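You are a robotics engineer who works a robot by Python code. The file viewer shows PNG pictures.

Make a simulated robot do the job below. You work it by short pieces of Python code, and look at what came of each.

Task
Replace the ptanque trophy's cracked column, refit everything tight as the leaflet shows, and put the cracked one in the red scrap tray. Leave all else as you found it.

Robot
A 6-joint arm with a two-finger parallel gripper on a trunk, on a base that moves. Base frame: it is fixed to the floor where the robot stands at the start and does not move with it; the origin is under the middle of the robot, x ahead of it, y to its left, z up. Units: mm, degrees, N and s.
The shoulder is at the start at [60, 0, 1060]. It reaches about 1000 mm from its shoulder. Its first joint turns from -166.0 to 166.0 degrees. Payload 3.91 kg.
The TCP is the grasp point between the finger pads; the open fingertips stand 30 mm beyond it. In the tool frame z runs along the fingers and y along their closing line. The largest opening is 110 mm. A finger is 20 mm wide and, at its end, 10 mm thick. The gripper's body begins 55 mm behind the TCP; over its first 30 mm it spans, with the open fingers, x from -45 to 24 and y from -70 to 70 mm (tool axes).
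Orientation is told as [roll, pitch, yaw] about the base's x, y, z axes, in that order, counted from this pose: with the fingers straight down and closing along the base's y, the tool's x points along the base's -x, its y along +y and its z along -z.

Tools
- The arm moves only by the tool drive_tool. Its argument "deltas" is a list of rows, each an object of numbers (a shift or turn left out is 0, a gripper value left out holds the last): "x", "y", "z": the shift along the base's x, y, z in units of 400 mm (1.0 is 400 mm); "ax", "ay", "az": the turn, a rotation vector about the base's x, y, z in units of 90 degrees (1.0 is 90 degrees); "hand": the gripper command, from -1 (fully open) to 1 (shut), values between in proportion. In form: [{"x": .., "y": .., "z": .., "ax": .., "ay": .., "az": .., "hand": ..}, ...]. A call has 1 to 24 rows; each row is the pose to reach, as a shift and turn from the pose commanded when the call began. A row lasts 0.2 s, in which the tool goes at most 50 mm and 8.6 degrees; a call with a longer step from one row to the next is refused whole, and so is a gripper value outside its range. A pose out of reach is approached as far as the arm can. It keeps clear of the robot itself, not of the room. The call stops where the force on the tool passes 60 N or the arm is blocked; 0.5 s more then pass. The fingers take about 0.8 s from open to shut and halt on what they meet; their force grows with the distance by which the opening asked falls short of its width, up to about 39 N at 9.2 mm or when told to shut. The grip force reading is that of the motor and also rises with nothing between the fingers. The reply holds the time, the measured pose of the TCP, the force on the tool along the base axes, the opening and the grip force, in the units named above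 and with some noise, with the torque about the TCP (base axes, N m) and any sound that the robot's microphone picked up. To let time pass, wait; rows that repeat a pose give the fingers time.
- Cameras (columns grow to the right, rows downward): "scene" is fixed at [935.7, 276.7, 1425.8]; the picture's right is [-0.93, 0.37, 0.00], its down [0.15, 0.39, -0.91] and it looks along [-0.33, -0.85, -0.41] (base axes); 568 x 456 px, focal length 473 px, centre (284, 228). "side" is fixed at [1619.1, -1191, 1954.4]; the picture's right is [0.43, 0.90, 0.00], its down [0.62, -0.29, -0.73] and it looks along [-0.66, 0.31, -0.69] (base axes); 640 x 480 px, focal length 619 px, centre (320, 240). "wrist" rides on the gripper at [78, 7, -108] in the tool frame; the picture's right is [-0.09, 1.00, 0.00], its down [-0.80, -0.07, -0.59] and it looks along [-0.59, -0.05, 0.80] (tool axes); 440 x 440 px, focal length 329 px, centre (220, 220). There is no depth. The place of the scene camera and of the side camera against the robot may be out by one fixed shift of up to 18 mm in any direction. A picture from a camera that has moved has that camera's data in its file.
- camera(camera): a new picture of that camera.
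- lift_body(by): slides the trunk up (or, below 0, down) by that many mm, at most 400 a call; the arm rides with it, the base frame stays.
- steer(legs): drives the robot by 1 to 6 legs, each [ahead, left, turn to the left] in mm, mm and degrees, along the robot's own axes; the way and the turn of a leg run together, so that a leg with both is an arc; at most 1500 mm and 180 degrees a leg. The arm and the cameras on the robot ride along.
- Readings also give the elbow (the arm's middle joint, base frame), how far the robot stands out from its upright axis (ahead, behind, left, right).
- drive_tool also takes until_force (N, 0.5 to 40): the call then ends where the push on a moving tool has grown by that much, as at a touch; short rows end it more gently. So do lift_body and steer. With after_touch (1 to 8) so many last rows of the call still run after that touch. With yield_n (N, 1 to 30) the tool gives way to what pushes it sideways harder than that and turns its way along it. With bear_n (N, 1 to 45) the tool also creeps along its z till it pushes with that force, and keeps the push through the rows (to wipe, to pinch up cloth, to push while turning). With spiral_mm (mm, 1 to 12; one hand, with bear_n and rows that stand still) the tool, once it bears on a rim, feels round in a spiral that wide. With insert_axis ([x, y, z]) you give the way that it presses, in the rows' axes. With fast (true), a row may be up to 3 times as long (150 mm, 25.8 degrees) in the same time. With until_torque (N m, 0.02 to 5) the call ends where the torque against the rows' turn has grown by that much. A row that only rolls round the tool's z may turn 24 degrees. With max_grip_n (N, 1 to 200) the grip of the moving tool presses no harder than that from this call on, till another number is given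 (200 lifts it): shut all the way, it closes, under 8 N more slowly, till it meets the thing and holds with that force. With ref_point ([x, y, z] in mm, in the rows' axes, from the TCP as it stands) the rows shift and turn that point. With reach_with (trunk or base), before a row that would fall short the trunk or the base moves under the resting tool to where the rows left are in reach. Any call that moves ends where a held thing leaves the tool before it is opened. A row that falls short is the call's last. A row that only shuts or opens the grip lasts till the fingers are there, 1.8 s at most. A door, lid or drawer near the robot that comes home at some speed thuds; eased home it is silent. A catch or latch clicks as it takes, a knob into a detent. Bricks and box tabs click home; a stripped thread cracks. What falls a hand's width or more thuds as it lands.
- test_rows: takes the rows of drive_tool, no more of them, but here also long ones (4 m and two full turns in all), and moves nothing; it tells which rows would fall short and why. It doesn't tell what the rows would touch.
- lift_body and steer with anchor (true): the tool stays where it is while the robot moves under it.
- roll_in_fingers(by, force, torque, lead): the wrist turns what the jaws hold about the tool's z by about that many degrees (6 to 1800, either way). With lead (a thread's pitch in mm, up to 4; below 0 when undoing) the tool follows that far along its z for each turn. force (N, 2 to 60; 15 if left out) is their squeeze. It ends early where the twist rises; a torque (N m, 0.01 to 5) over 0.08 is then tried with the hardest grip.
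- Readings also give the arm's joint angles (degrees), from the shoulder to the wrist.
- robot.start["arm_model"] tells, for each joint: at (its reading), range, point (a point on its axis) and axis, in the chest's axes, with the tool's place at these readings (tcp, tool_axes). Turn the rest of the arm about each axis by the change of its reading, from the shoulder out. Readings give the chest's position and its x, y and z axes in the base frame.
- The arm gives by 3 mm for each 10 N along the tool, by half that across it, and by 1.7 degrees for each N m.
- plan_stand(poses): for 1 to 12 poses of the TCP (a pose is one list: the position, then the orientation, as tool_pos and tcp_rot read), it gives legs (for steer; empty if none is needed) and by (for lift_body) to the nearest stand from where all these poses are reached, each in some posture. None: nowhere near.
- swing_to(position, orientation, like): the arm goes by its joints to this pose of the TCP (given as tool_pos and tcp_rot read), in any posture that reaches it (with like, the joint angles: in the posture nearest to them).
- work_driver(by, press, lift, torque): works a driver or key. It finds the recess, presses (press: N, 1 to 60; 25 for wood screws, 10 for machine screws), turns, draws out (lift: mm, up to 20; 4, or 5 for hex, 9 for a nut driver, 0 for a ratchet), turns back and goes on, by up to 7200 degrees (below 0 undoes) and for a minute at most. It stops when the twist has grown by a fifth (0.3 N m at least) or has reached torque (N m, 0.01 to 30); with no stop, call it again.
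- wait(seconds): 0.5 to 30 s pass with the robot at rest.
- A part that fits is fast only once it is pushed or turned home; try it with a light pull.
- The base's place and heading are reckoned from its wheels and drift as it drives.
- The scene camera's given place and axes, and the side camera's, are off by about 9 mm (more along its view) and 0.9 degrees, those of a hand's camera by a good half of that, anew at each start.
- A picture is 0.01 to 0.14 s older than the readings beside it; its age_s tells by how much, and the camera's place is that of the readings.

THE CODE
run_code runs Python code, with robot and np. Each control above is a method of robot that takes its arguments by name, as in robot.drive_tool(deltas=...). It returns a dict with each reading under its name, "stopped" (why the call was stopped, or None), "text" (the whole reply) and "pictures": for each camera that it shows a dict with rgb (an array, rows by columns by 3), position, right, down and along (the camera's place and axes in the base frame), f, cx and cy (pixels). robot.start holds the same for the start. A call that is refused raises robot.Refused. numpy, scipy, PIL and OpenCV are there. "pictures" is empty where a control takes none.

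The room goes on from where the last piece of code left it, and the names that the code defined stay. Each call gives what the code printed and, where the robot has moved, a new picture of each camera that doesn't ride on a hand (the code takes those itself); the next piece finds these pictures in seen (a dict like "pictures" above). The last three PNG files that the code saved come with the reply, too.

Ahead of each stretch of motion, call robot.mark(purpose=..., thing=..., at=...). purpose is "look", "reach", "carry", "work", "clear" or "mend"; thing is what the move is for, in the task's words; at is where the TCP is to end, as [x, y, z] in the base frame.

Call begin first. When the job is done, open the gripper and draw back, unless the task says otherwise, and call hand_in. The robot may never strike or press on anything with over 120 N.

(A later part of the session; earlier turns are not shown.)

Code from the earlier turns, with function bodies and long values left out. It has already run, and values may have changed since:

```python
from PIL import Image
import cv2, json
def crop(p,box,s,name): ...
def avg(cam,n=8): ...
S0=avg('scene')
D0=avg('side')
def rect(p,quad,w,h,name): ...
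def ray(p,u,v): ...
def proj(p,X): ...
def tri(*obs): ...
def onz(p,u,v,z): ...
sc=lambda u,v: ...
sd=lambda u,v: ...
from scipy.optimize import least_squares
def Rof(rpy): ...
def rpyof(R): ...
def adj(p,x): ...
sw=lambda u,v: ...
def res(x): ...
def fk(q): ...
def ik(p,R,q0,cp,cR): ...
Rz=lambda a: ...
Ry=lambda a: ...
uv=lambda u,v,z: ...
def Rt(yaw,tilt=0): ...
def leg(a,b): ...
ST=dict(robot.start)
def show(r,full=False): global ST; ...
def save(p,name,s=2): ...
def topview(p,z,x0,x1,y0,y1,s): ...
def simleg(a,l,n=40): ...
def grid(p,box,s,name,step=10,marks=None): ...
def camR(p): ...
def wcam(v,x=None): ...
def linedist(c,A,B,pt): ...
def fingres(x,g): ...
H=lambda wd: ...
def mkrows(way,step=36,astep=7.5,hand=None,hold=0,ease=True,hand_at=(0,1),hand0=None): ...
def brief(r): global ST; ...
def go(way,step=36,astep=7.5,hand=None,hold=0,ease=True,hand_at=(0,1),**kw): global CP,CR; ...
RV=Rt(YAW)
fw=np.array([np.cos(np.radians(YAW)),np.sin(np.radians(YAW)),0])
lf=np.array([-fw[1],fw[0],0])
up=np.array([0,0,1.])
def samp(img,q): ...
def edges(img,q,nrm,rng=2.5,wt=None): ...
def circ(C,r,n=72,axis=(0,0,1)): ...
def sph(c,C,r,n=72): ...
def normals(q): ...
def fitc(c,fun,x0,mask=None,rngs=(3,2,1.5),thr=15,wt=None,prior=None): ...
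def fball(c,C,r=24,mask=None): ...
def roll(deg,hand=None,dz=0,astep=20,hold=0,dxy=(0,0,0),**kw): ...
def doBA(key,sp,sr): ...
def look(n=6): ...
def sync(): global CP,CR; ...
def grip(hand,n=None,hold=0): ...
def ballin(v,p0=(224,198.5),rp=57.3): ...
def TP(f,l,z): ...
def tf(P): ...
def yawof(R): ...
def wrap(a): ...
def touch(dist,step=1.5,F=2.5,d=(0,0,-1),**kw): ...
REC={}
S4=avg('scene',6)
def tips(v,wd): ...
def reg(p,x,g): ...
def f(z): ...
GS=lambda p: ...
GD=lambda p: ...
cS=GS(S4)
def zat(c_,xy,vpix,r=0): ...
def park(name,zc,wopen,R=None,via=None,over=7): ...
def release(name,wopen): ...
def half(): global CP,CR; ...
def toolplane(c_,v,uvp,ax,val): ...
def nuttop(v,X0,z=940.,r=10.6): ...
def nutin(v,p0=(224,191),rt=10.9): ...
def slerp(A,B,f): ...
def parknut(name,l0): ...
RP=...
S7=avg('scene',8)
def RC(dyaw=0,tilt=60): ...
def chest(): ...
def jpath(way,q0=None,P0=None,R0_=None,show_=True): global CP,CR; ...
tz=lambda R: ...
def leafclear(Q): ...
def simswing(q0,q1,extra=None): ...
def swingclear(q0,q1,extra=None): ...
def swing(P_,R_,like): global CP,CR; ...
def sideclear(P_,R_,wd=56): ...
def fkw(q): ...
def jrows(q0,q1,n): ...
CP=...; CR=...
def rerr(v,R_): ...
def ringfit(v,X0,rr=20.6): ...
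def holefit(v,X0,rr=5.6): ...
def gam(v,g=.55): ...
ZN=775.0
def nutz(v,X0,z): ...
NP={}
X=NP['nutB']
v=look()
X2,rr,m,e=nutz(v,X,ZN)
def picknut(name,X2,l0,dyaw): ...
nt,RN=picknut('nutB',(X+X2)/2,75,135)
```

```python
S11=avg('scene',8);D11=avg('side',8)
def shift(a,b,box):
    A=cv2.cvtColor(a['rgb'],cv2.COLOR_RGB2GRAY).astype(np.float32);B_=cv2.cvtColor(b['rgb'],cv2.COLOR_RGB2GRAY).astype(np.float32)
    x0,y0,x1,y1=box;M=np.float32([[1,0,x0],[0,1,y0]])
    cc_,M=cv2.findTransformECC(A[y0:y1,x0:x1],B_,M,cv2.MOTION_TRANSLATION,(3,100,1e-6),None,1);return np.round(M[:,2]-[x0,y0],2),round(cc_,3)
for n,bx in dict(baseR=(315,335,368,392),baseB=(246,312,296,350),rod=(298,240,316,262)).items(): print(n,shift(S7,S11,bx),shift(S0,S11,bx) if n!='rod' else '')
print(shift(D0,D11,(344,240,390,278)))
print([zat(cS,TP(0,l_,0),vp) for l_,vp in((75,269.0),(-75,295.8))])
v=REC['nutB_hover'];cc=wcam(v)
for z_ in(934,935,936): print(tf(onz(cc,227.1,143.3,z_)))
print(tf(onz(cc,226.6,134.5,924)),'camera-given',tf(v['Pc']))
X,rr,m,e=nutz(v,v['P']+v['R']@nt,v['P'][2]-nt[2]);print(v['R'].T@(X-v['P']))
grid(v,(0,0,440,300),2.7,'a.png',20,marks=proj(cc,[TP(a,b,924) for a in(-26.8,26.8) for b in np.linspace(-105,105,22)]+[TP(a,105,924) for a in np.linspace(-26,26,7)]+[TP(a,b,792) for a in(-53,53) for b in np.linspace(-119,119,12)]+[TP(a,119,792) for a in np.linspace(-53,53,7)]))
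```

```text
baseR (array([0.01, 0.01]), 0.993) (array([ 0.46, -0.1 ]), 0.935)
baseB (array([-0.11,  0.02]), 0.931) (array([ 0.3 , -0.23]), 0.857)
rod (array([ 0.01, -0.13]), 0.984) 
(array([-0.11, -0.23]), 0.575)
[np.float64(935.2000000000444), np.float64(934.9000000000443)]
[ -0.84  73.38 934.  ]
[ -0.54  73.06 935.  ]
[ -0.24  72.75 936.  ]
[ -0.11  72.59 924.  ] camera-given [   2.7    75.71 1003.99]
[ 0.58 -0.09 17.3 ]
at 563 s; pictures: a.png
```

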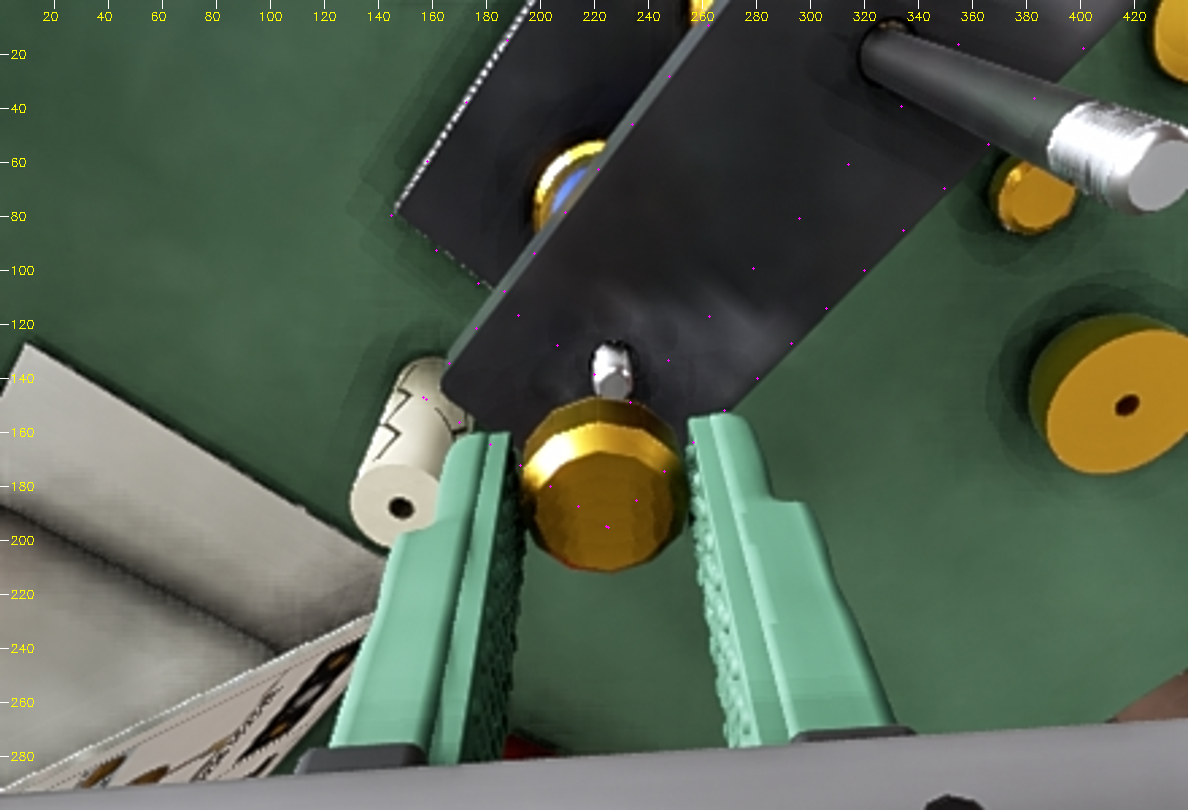

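```python
def edgemodel(l0):
    sg=np.sign(l0);Pn=[];Tn=[]
    for a in(-26.8,26.8):
        for b in np.linspace(20,98,27): Pn.append(TP(a,sg*b,924));Tn.append(lf)
    for a in np.linspace(-21,21,15): Pn.append(TP(a,sg*105,924));Tn.append(fw)
    return np.array(Pn),np.array(Tn)
def infingers(q,wd):
    hw=wd*1.15+32;return ((q[:,1]>140)&(np.abs(q[:,0]-223)<hw+(q[:,1]-140)*.45))|(q[:,1]>262)|(q[:,1]<4)|(q[:,0]<4)|(q[:,0]>436)
def edgefit(v,Pn,Tn,d0=(0,0),wd=28,rngs=(5,2.5,1.5)):
    cc=wcam(v);d=np.array(d0,float)
    for rng in rngs:
        Q=Pn+d[0]*fw+d[1]*lf;q=proj(cc,Q);t=proj(cc,Q+Tn)-q;nr=np.stack([t[:,1],-t[:,0]],1);nr/=np.linalg.norm(nr,axis=1)[:,None]
        e,g=edges(v['rgb'],q,nr,rng);ok=(g>10)&~infingers(q,wd)
        s=least_squares(lambda y:np.r_[((proj(cc,Pn+y[0]*fw+y[1]*lf)-e)*nr).sum(1)[ok],(y-d0)*.2],d,loss='cauchy',f_scale=.5);d=s.x
    return d,e,ok,np.median(np.abs(s.fun))
Pn,Tn=edgemodel(75);d_ref,e,ok,m=edgefit(v,Pn,Tn,(-.5,-2),rngs=(2.5,1.5));print(d_ref,ok.sum(),m)
im1=grid(v,(100,0,400,290),2.3,None,20,marks=e[ok])
tip=onz(cc,227.1,143.3,935);need=tip-(v['P']+v['R']@nt);need[2]=0;print(need@fw,need@lf)
go([(CP+need*.8-up*12,None),(CP+need*.8-up*32,None)],step=12)
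v2=look();d2,e,ok,m=edgefit(v2,Pn,Tn,d_ref);print(d2,ok.sum(),m)
tip2=tip+(d2-d_ref)[0]*fw+(d2-d_ref)[1]*lf;need=tip2-(v2['P']+v2['R']@(nt+[0,0,16]));print('need',need@fw,need@lf,need[2],tf(v2['P']),tf(v2['Pc']))
Image.fromarray(np.hstack([im1,grid(v2,(100,0,400,290),2.3,None,20,marks=e[ok])])).save('a.png')
```

```text
[-0.44 -2.  ] 40 0.1894578901787283
-2.740482634649943 -0.8214039326828446
t 563.7 pos [612.1, -576.6, 972.1] rot [0.0, 0.0, -19.8] F [0.4, 0.4, 0.4] T [-0.02, 0.02, 0.02] w 28.0 gf 22.7 q [13.1, 45.2, 0.0, 74.1, 0.1, 60.7, -146.9]
    joints allow a turn about the tool's z of: [320.0, -20.0]
[-0.67 -2.  ] 33 0.24621020211310207
need -0.4628667288956049 -1.1370446233778788 -3.7982969549642576 [ -0.67  74.51 972.1 ] [  0.19  73.94 972.36]
at 564 s; pictures: scene, side, a.png
```

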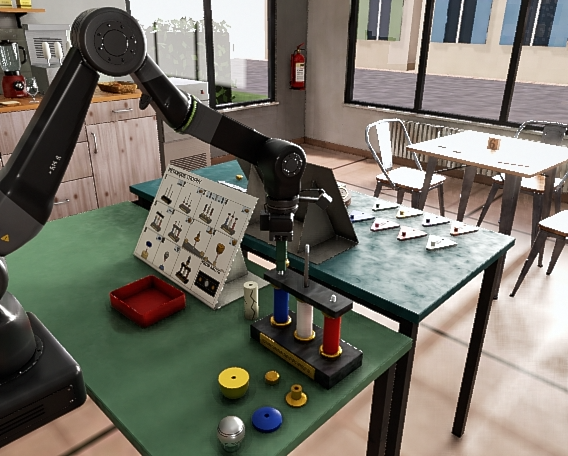

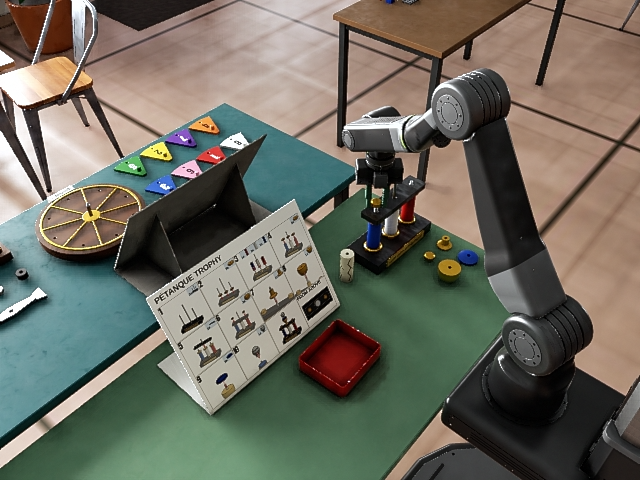

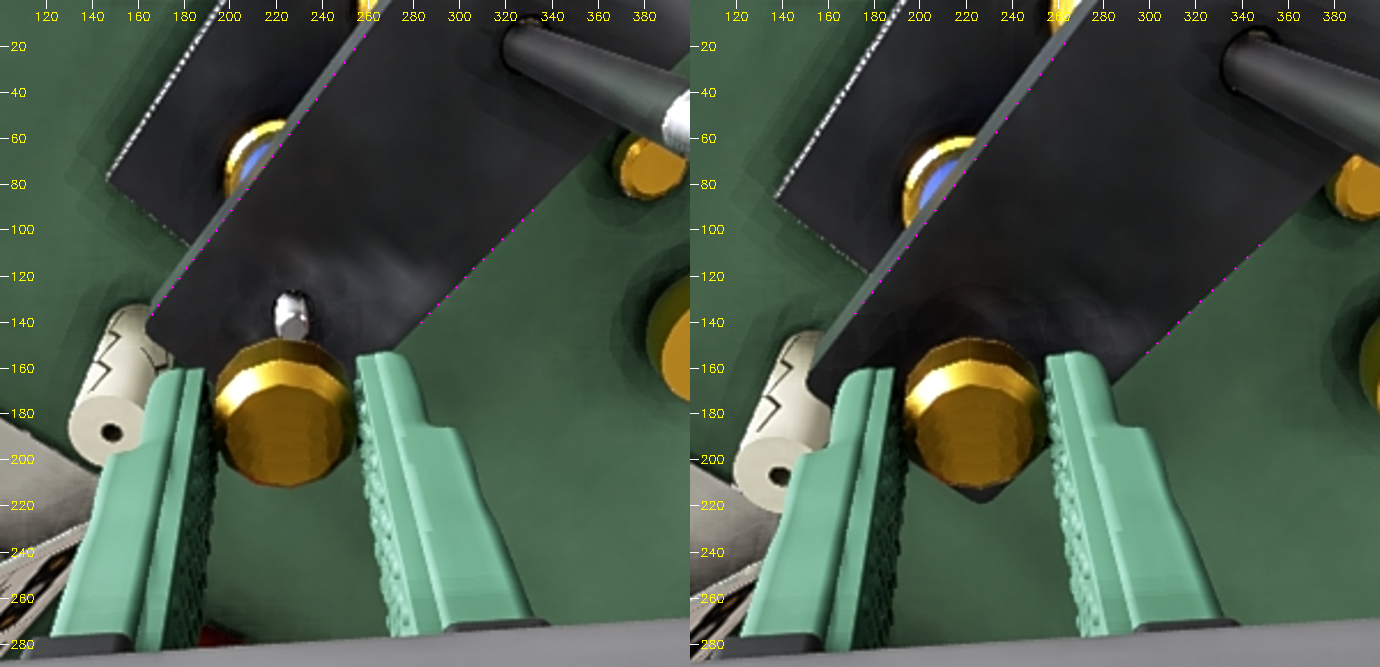

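```python
for vv,bx in((v,(150,125,190,165)),(v2,(140,148,180,188))):
    cc=wcam(vv);Pe=np.array([TP(a,103,924) for a in np.linspace(15,23,9)]);q=proj(cc,Pe);t=proj(cc,Pe+fw)-q;nr=np.stack([t[:,1],-t[:,0]],1);nr/=np.linalg.norm(nr,axis=1)[:,None]
    e,g=edges(vv['rgb'],q,nr,4);print(np.round([tf(onz(cc,*a,924))[1] for a in e],2),np.round(g))
cc=wcam(v2);print('front corner',tf(onz(cc,227,219,924)),'ref',tf(onz(wcam(REC['nutB_off']),219,226,924)),tf(REC['nutB_off']['P']))
Image.fromarray(np.hstack([grid(gam(v),(150,125,190,165),14,None,5),grid(gam(v2),(140,148,180,188),14,None,5)])).save('a.png')
```

```text
[104.75 102.01 103.5  102.17 101.93 102.1  101.93 102.1  101.86] [ 66. 107.  74. 109. 112. 115. 119. 137. 139.]
[105.12 104.73 102.4  103.15 103.07 103.07 103.07 103.   102.78] [ 23. 104. 121. 130. 137. 143. 166. 183. 195.]
front corner [-26.59 101.86 924.  ] ref [-26.68 103.37 924.  ] [ -0.91  75.17 966.2 ]
at 564 s; pictures: a.png
```

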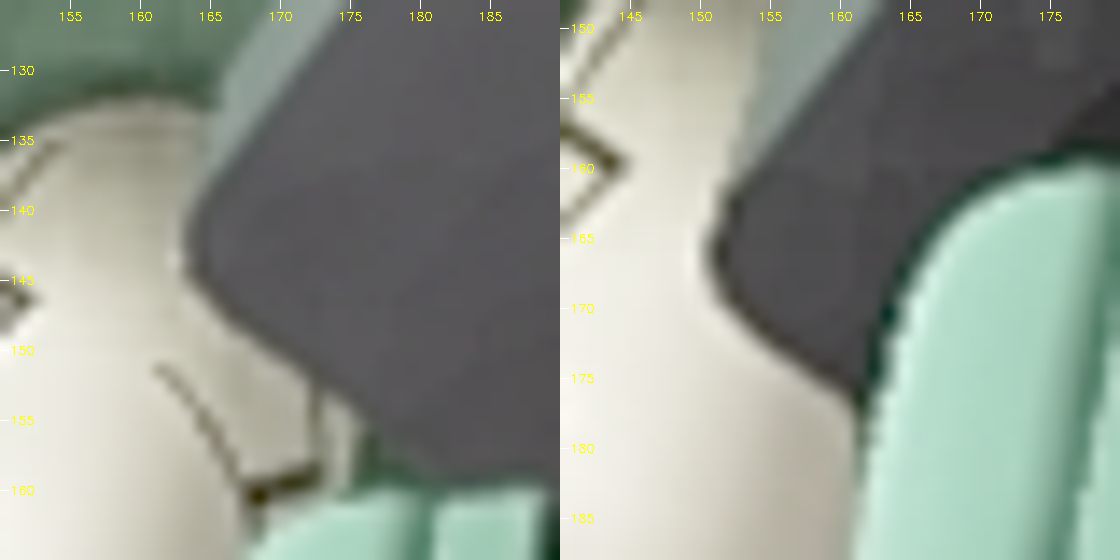

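```python
r=go([(CP-fw*.3-up*2,None),(CP-fw*.3-up*16,None)],step=1.2,ease=False,until_force=3);print(tf(ST['tool_pos']),'nut bottom',ST['tool_pos'][2]-nt[2]-16)
```

```text
t 565.2 pos [611.8, -576.8, 968.8] rot [0.1, -0.1, -19.7] F [0.0, -0.5, -0.2] T [-0.06, -0.05, 0.01] w 28.0 gf 22.8 q [13.2, 45.6, 0.0, 74.3, 0.1, 60.1, -146.9]
    joints allow a turn about the tool's z of: [320.0, -20.0] | stopped in row 5: the force on the tool changed by as much as was asked; the commanded pose now lies on the row's line, as far along as the tool got
[ -0.32  74.56 968.8 ] nut bottom 935.4982969549642
at 565 s; pictures: scene, side
```

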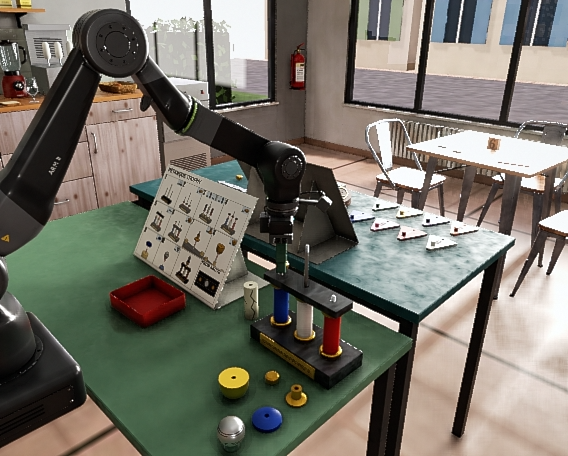

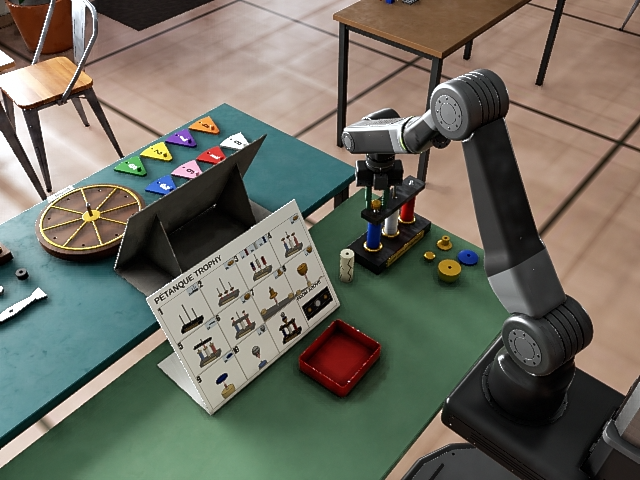

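```python
robot.mark(purpose='work',thing="cap nut on the blue side (screw tight)",at=TP(0,75,958).tolist())
r=roll(-110,astep=12,bear_n=5,hold=2);print(tf(ST['tool_pos']),'nut bottom',ST['tool_pos'][2]-nt[2]-16)
v=look(4);print(nutin(v));grid(v,(140,90,320,260),5,'a.png')
```

```text
t 568.0 pos [610.8, -578.1, 961.7] rot [0.0, -0.4, -129.7] F [-2.7, -4.1, 4.3] T [-0.06, 0.01, 0.04] w 28.0 gf 22.5 q [13.1, 46.0, 0.0, 74.8, 0.3, 58.7, -37.1]
    mean force: [-1.79, -4.07, 4.93] | joints allow a turn about the tool's z of: [210.0, -130.0]
[  1.15  75.3  961.7 ] nut bottom 928.3982969549643
(array([ 610.77, -578.02,  944.38]), array([ 0.16, -0.08, 17.32]), 0.18449021585344244, 61)
at 568 s; pictures: scene, side, a.png
```

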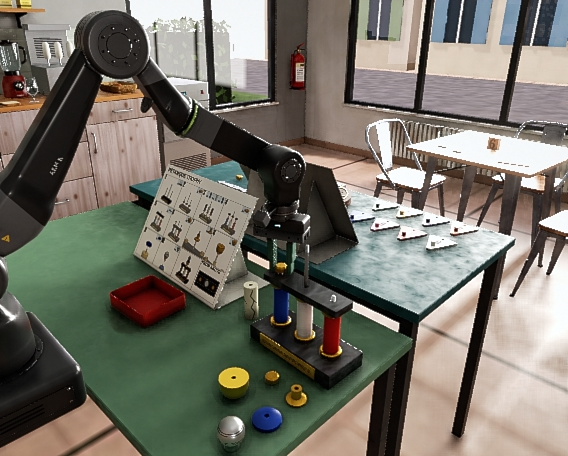

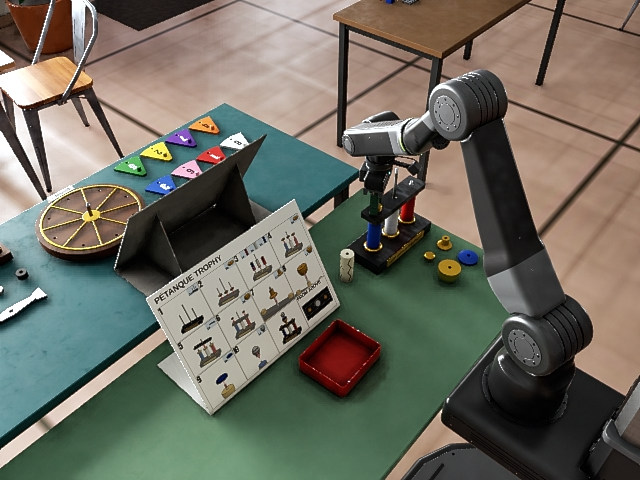

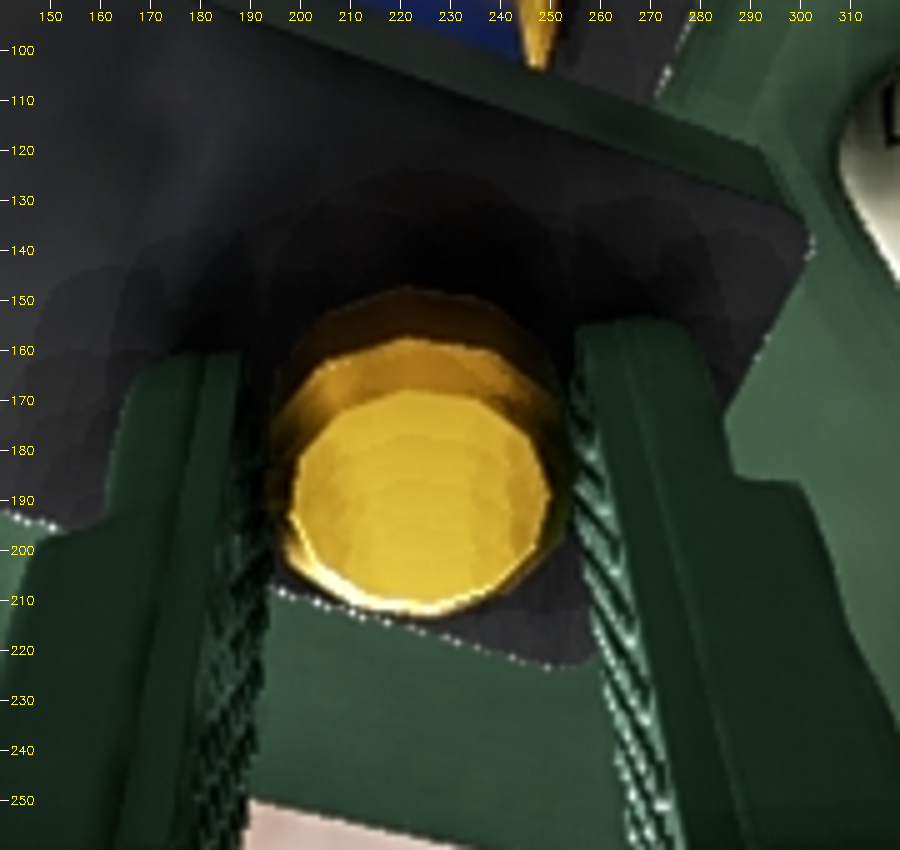

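```python
Fm=np.array(r['mean force']);dxy=np.r_[Fm[:2]*.15,0]
r=roll(-180,astep=18,bear_n=4,dxy=dxy,hold=2);print(tf(ST['tool_pos']),'nut bottom',ST['tool_pos'][2]-nt[2]-16)
```

```text
t 570.8 pos [613.2, -576.1, 959.4] rot [-0.1, -0.3, 50.3] F [2.1, 2.7, 2.9] T [0.04, -0.01, 0.01] w 28.0 gf 22.8 q [13.1, 46.3, 0.0, 74.6, -0.2, 59.4, 143.3]
    mean force: [2.11, 2.86, 2.96] | joints allow a turn about the tool's z of: [30.0, -310.0]
[ -1.88  74.53 959.4 ] nut bottom 926.0982969549642
at 571 s; pictures: scene, side
```

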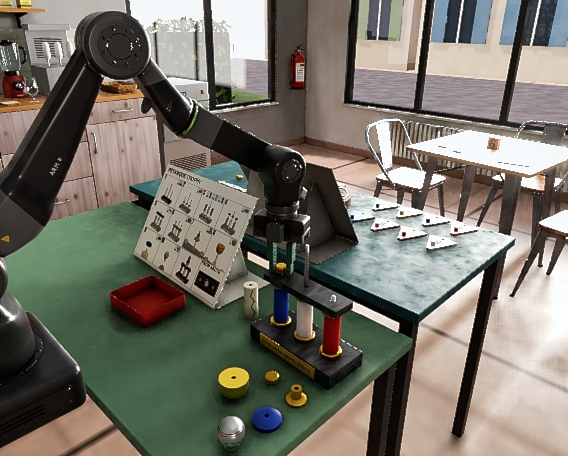

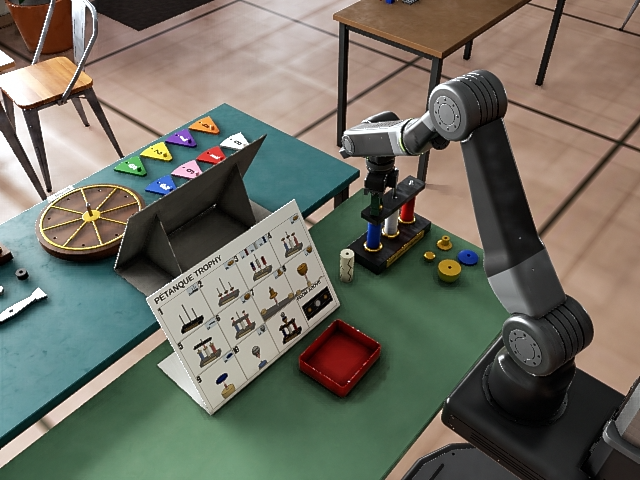

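```python
r=brief(robot.roll_in_fingers(by=1500,force=15,lead=1.25,torque=0.22));sync()
v=look(4);X,rr,m,e=nutz(v,TP(0,75,940),940);print(tf(X),rr,m,nutin(v))
grid(v,(140,90,320,260),5,'a.png')
```

```text
t 635.8 pos [610.9, -577.0, 958.4] rot [-0.2, 0.6, 88.2] F [0.4, 0.4, 0.3] T [-0.01, -0.05, -0.04] w 43.2 gf 0.1 q [13.3, 46.4, 0.0, 74.6, 0.7, 59.0, 104.7]
    mean force: [0.12, 0.27, -0.03] | fingers rolled: 877.0 | strokes: 7 | stopped: the twist at the wrist rose to the torque asked for
[ -0.28  73.16 940.  ] 10.860310145664673 0.24888920928108277 (array([ 611.19, -575.31,  939.6 ]), array([-1.89, -0.17, 18.79]), 0.24762877241619285, 72)
at 636 s; pictures: scene, side, a.png
```

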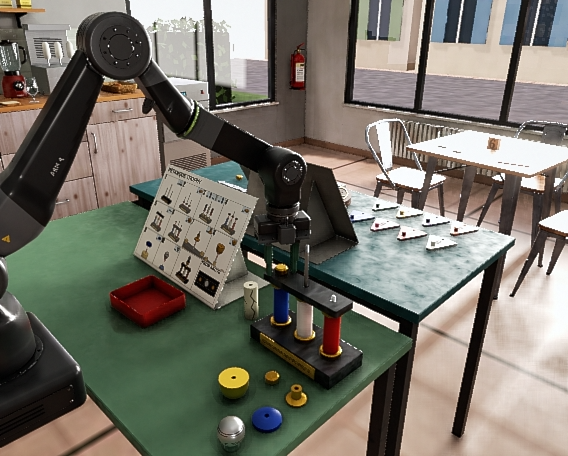

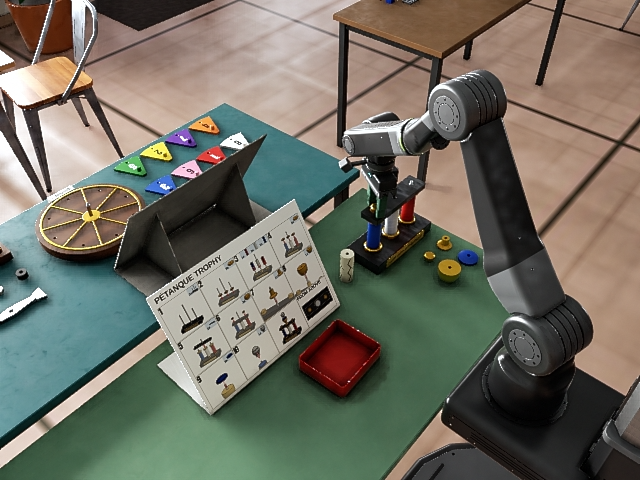

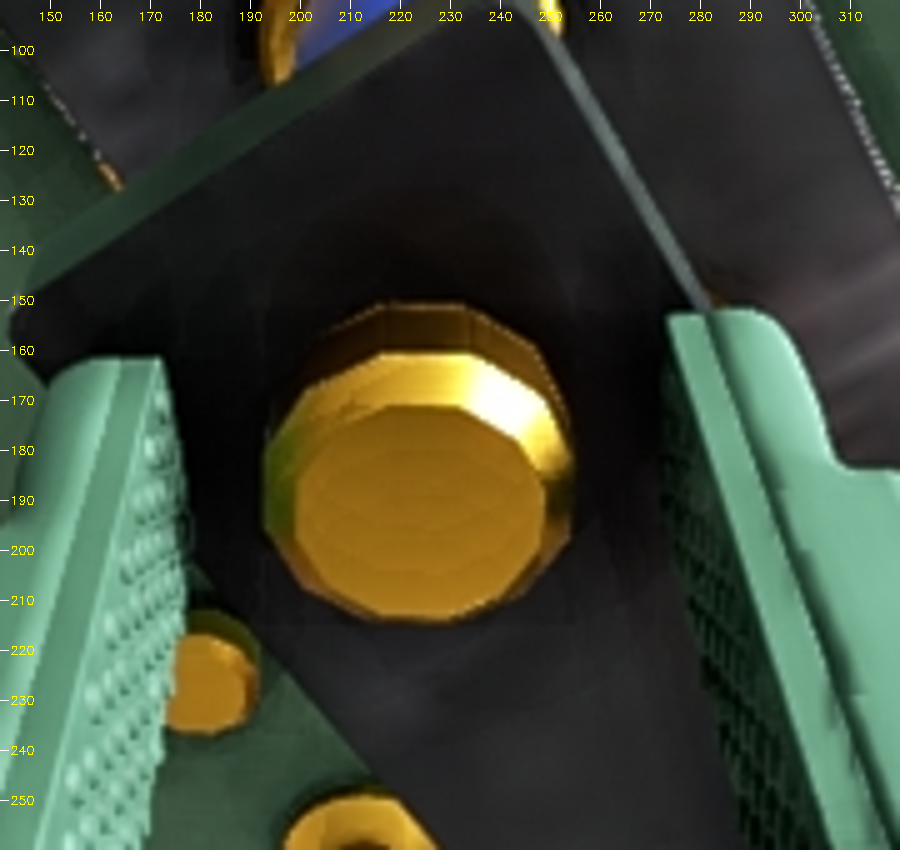

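```python
X=NP['nutR']
robot.mark(purpose='reach',thing="cap nut for the red side",at=[X[0],X[1],793])
go([(CP+up*45,None),(TP(-90,45,1000),slerp(CR,RV,.35)),(X+up*150,RV),(X+up*45,RV)],astep=8.2,hand=H(44))
v=look();X2,rr,m,e=nutz(v,X,ZN);print(tf(X2),rr,m,tf(v['P']))
S12=avg('scene',8)
Image.fromarray(np.hstack([grid(S4,(262,255,302,295),14,None,5),grid(S12,(262,255,302,295),14,None,5)])).save('b.png')
grid(v,(140,60,330,260),3,'a.png',marks=e)
```

```text
t 640.6 pos [672.2, -437.7, 819.6] rot [0.4, 0.1, -154.1] F [0.8, -0.6, -0.6] T [-0.01, 0.03, 0.0] w 43.2 gf 0.2 q [27.4, 55.6, 0.0, 87.8, 0.5, 36.7, -27.1]
    joints allow a turn about the tool's z of: [200.0, -140.0]
[-117.36  -24.74  775.  ] 10.941001913623634 0.26766136620029357 [-114.89  -24.79  819.6 ]
at 641 s; pictures: scene, side, b.png, a.png
```

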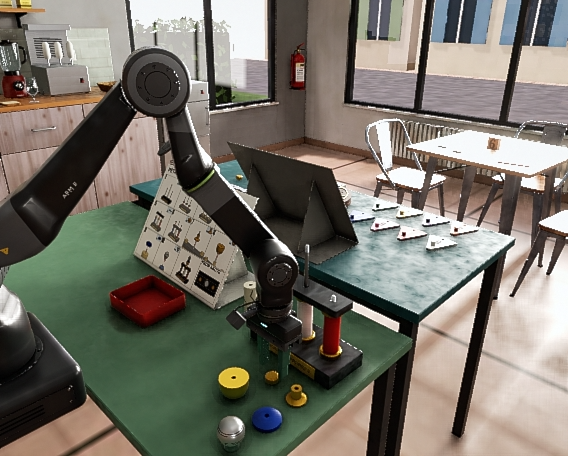

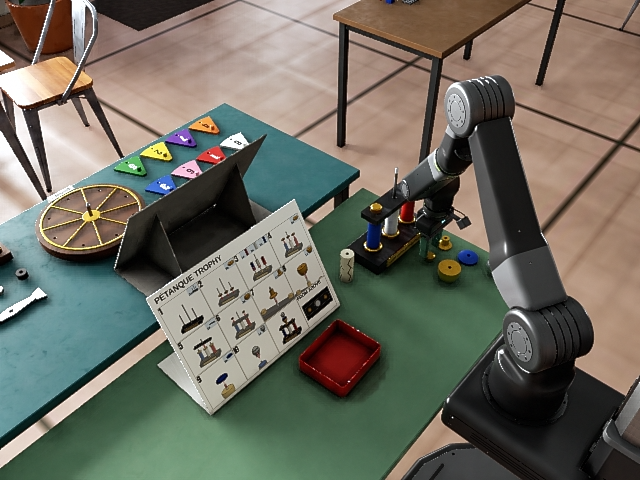

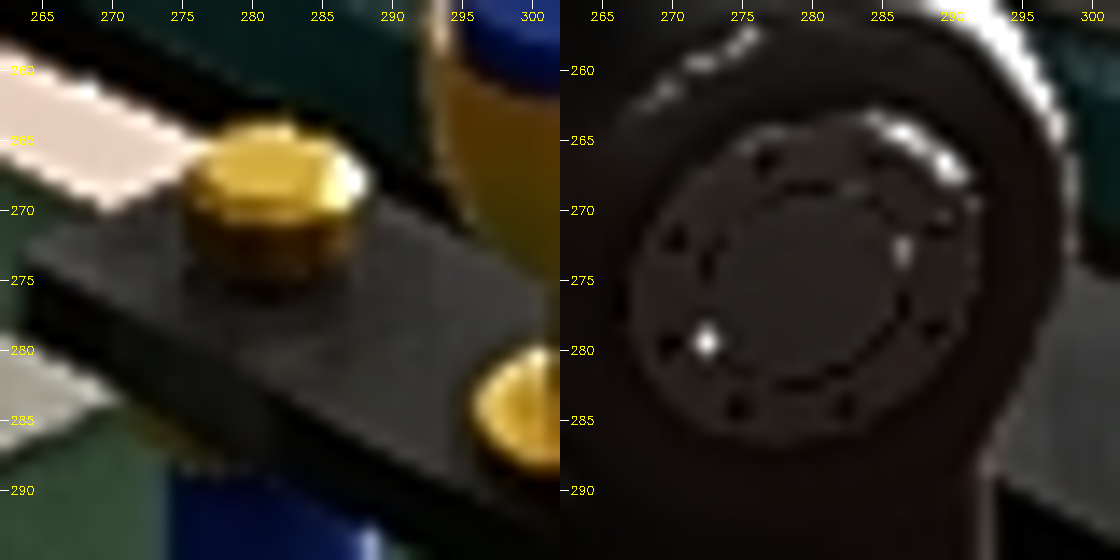

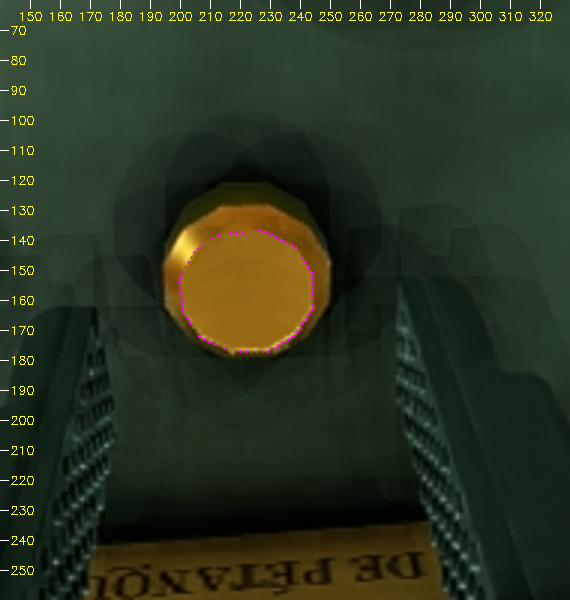

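```python
nt,RN=picknut('nutR',X2,-75,122)
S12=avg('scene',8)
Image.fromarray(np.hstack([grid(S4,(262,255,302,295),14,None,5),grid(S12,(262,255,302,295),14,None,5)])).save('b.png')
v=REC['nutR_hover'];grid(v,(0,0,440,300),2.5,'c.png',20)
```

```text
t 641.8 pos [675.3, -437.7, 794.2] rot [0.1, -0.2, -154.2] F [-0.2, 0.0, 0.3] T [0.0, 0.0, -0.05] w 40.5 gf 0.1 q [27.5, 58.4, 0.0, 88.3, 0.3, 33.1, -27.0]
    joints allow a turn about the tool's z of: [200.0, -140.0]
t 643.2 pos [674.9, -437.6, 792.4] rot [0.0, 0.2, -154.4] F [-0.3, 0.1, 0.1] T [0.0, 0.01, -0.01] w 27.5 gf 22.5 q [27.4, 58.6, 0.0, 88.0, -0.1, 33.6, -26.3]
    mean force: [-0.11, 0.05, 0.03] | joints allow a turn about the tool's z of: [200.0, -140.0]
in hand [-0.38 -0.06 17.4 ] 10.88105451594015 0.22640428750846833
t 647.3 pos [548.0, -442.2, 1004.3] rot [0.1, -0.1, -32.4] F [-0.3, 0.2, -0.9] T [0.04, -0.02, -0.01] w 27.5 gf 23.0 q [26.8, 50.1, 0.0, 58.8, 0.0, 71.2, -147.7]
    joints allow a turn about the tool's z of: [320.0, -20.0]
[  -0.94  -74.4  1004.3 ] [0.03 0.14 0.  ]
at 647 s; pictures: scene, side, a.png, b.png, c.png
```

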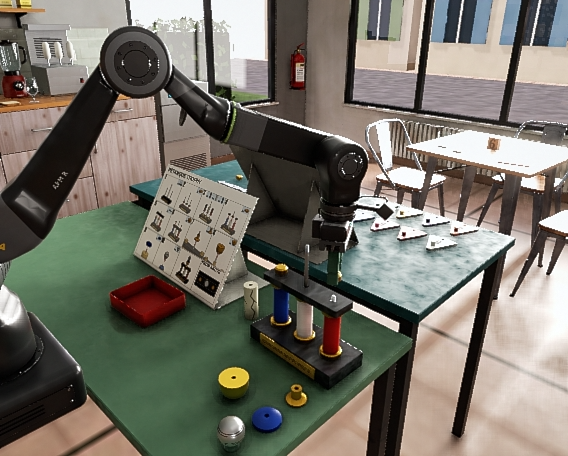

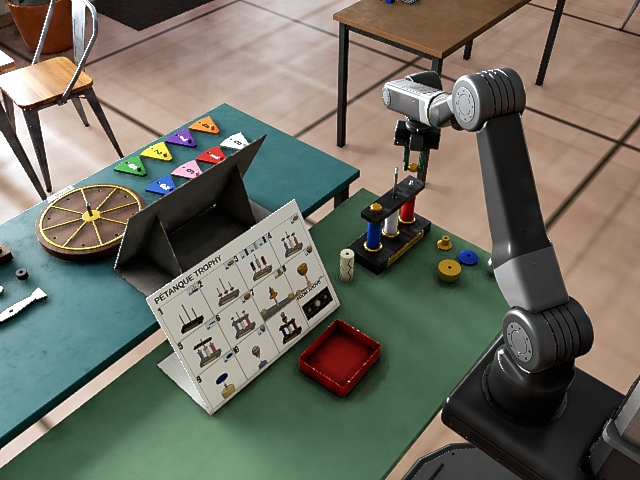

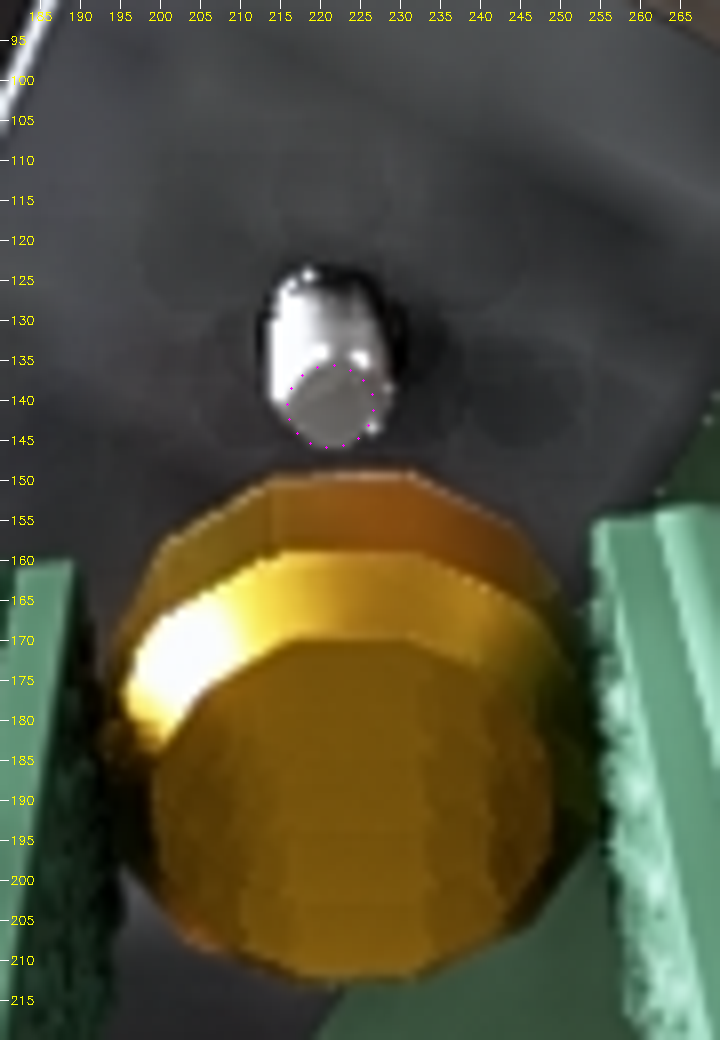

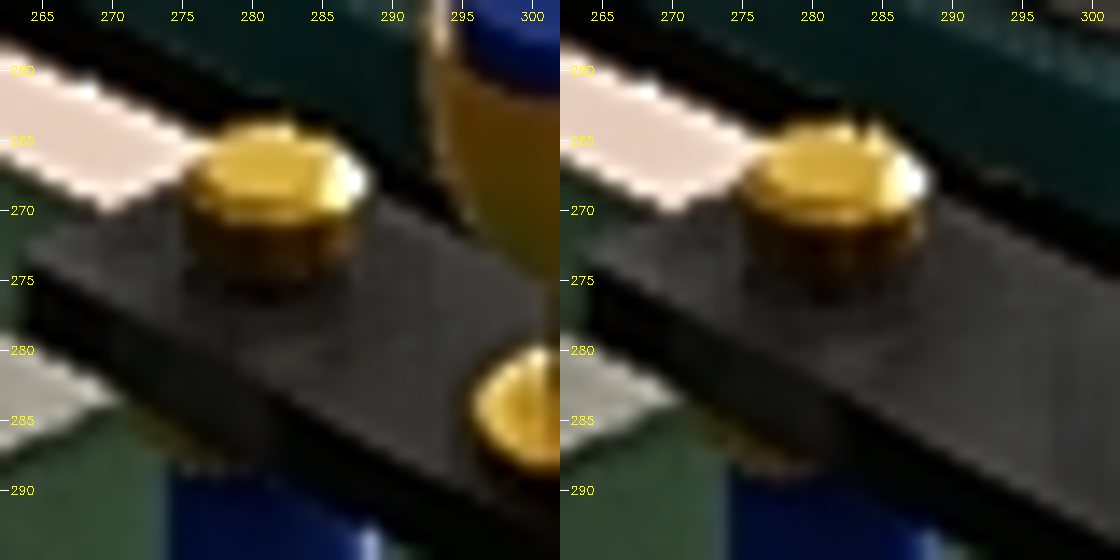

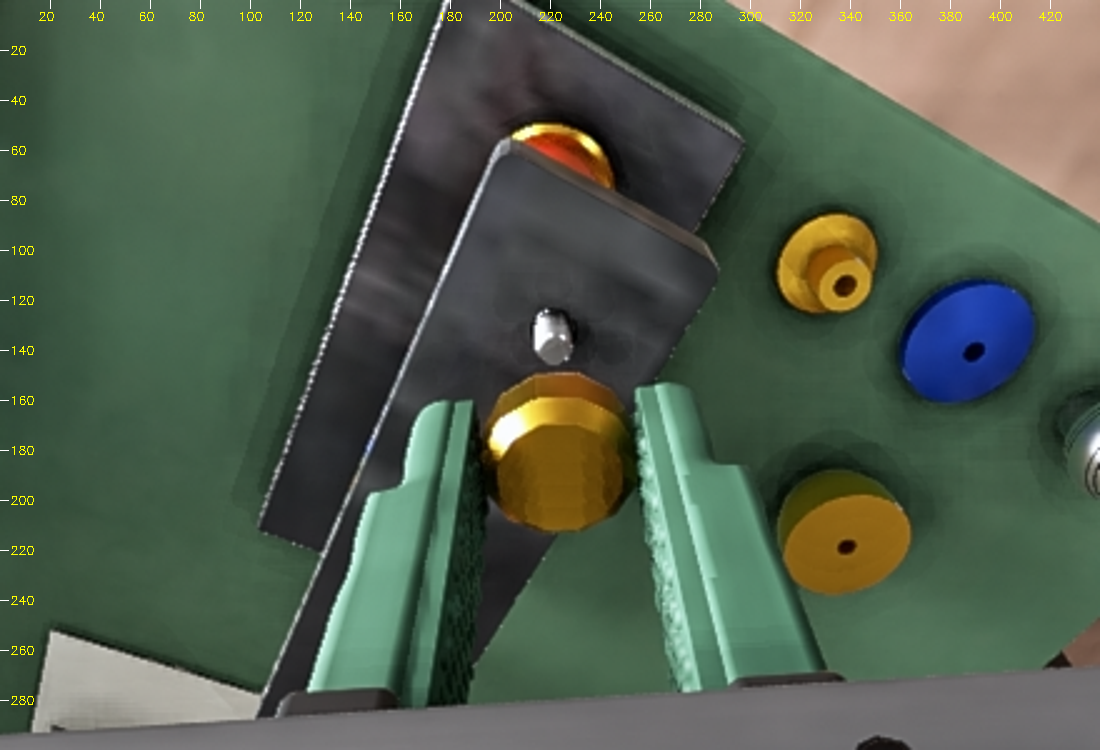

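```python
cc=wcam(v);Pn,Tn=edgemodel(-75);d_ref,e,ok,m=edgefit(v,Pn,Tn,(0,0),rngs=(2.5,1.5));print(d_ref,ok.sum(),ok[-15:].sum(),m)
tip=onz(cc,221.3,140.7,935.2);need=tip-(v['P']+v['R']@nt);need[2]=0;print(need@fw,need@lf)
go([(CP+need*.7-up*12,None),(CP+need*.7-up*32,None)],step=12)
v2=look();d2,e,ok,m=edgefit(v2,Pn,Tn,d_ref,rngs=(3,2,1.5));print(d2,ok.sum(),ok[-15:].sum(),m)
tip2=tip+(d2-d_ref)[0]*fw+(d2-d_ref)[1]*lf;need=tip2-(v2['P']+v2['R']@(nt+[0,0,16]));print('need',need@fw,need@lf,need[2],tf(v2['P']),tf(v2['Pc']))
grid(v2,(100,0,400,290),3,'a.png',20,marks=e[ok])
```

```text
[ 1.35 -0.6 ] 30 15 0.13141014462617345
1.0162769464119399 -0.766700701523432
t 648.4 pos [547.7, -440.7, 972.0] rot [0.1, -0.2, -32.6] F [-0.1, 0.2, -1.0] T [-0.03, 0.02, 0.04] w 27.5 gf 22.7 q [26.8, 52.3, 0.0, 60.2, 0.0, 67.6, -147.7]
    joints allow a turn about the tool's z of: [320.0, -20.0]
[ 1.24 -1.16] 24 15 0.13261261913020456
need 1.346266649642467 0.09270105407543981 -3.4026646555460047 [ -1.32 -75.88 972.  ] [ -0.13 -75.33 972.51]
at 648 s; pictures: scene, side, a.png
```

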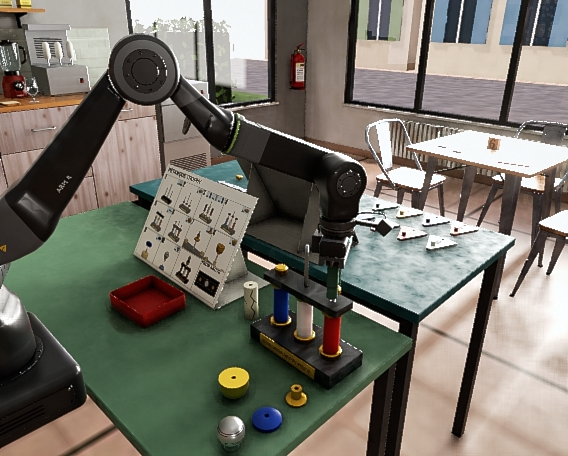

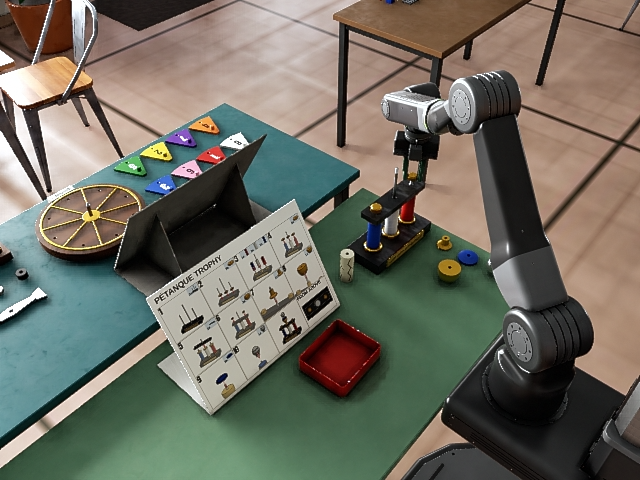

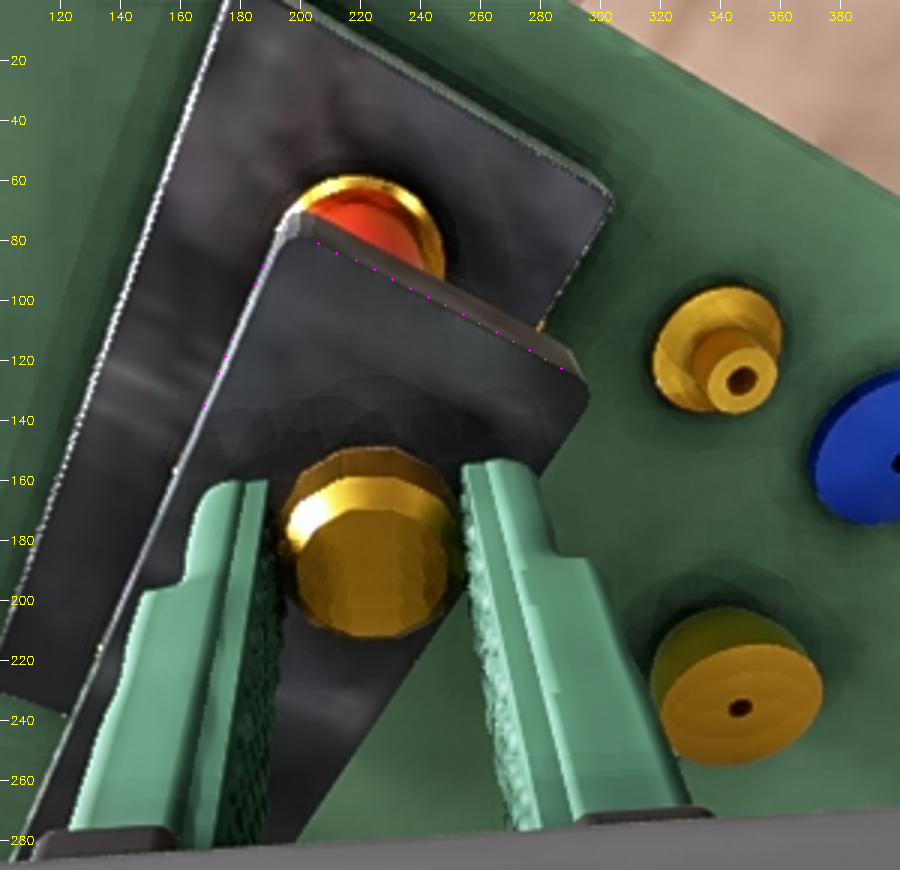

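```python
r=go([(CP+fw*.9-up*1.5,None),(CP+fw*.9-up*16,None)],step=1.2,ease=False,until_force=3);print(tf(ST['tool_pos']),'nut bottom',ST['tool_pos'][2]-nt[2]-16)
robot.mark(purpose='work',thing="cap nut on the red side (screw tight)",at=TP(0,-75,958).tolist())
r=roll(-140,astep=13,bear_n=5,hold=2);print(tf(ST['tool_pos']),'nut bottom',ST['tool_pos'][2]-nt[2]-16)
v=look(4);print(nutin(v));grid(v,(140,90,320,260),4,'a.png')
```

```text
t 651.1 pos [547.3, -442.4, 961.8] rot [0.2, -0.2, -32.6] F [1.3, 0.5, 0.2] T [0.02, -0.06, 0.02] w 27.4 gf 22.2 q [26.8, 53.3, 0.0, 60.3, -0.1, 66.7, -147.6]
    joints allow a turn about the tool's z of: [320.0, -20.0] | stopped in row 11: the force on the tool changed by as much as was asked; the commanded pose now lies on the row's line, as far along as the tool got
[ -0.22 -74.52 961.8 ] nut bottom 928.4012088146648
t 654.1 pos [547.1, -442.2, 961.3] rot [0.0, -0.1, -172.4] F [-1.1, 0.6, 4.1] T [-0.02, -0.02, 0.06] w 27.0 gf 21.4 q [26.8, 53.1, 0.0, 60.6, 0.1, 66.0, -7.9]
    mean force: [-0.36, 0.16, 4.25] | joints allow a turn about the tool's z of: [180.0, -160.0]
[ -0.13 -74.79 961.3 ] nut bottom 927.9012088146648
(array([ 546.93, -442.28,  945.21]), array([-0.15,  0.06, 16.09]), 0.3144524834838162, 59)
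at 654 s; pictures: scene, side, a.png
```

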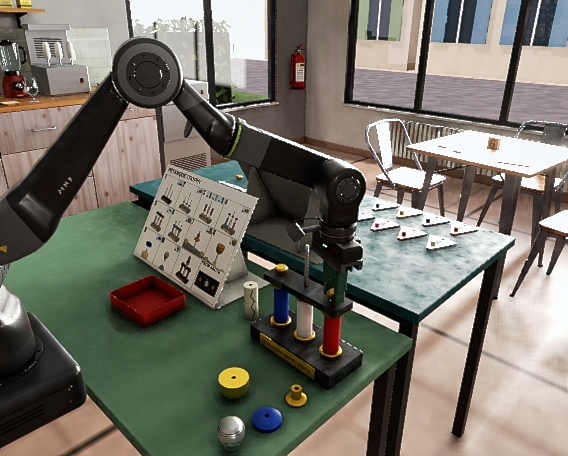

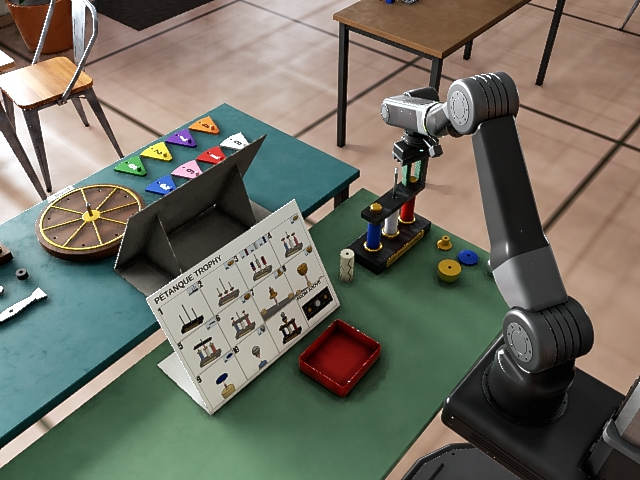

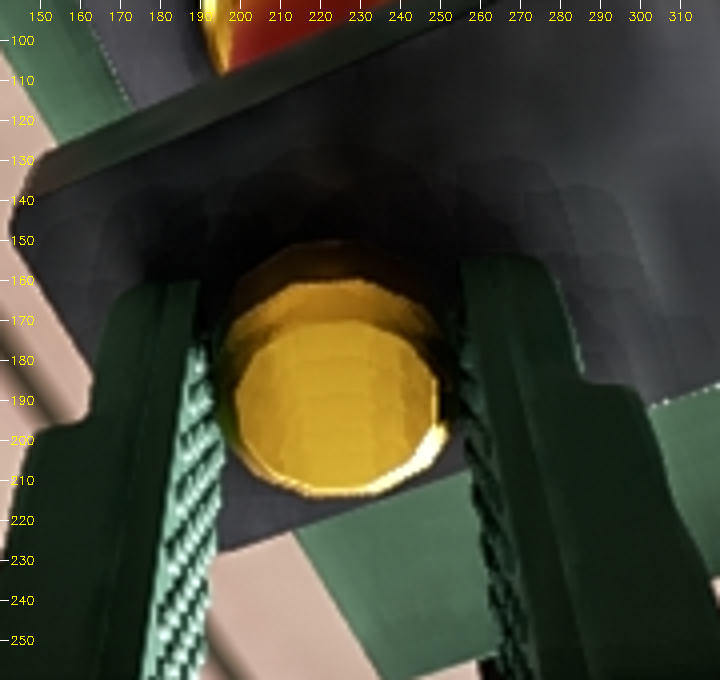

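```python
r=roll(-150,astep=18,bear_n=4);print(tf(ST['tool_pos']))
r=brief(robot.roll_in_fingers(by=1500,force=15,lead=1.25,torque=0.22));sync()
v=look(4);X,rr,m,e=nutz(v,TP(0,-75,940),940);print(tf(X),rr,m,nutin(v))
grid(v,(140,90,320,260),4,'a.png')
```

```text
t 656.6 pos [546.9, -443.3, 960.6] rot [0.0, 0.2, 37.2] F [-2.1, 0.3, 2.7] T [0.01, 0.02, 0.02] w 27.0 gf 21.4 q [26.8, 53.1, 0.0, 60.7, 0.1, 66.0, 142.5]
    joints allow a turn about the tool's z of: [30.0, -310.0]
[  0.53 -73.88 960.6 ]
t 727.9 pos [547.2, -442.1, 957.3] rot [0.1, 0.7, 159.6] F [0.4, -0.1, 0.4] T [0.02, -0.03, 0.0] w 42.3 gf 0.1 q [26.9, 53.7, 0.0, 59.9, 0.3, 66.9, 19.8]
    mean force: [0.43, -0.05, 0.1] | fingers rolled: 816.0 | strokes: 8 | stopped: the twist at the wrist rose to the torque asked for
[  0.58 -74.38 940.  ] 11.411106790393767 0.4169194000769552 (array([ 546.03, -441.59,  937.78]), array([-1.52, -0.11, 19.51]), 0.31213485756135345, 60)
at 728 s; pictures: scene, side, a.png
```

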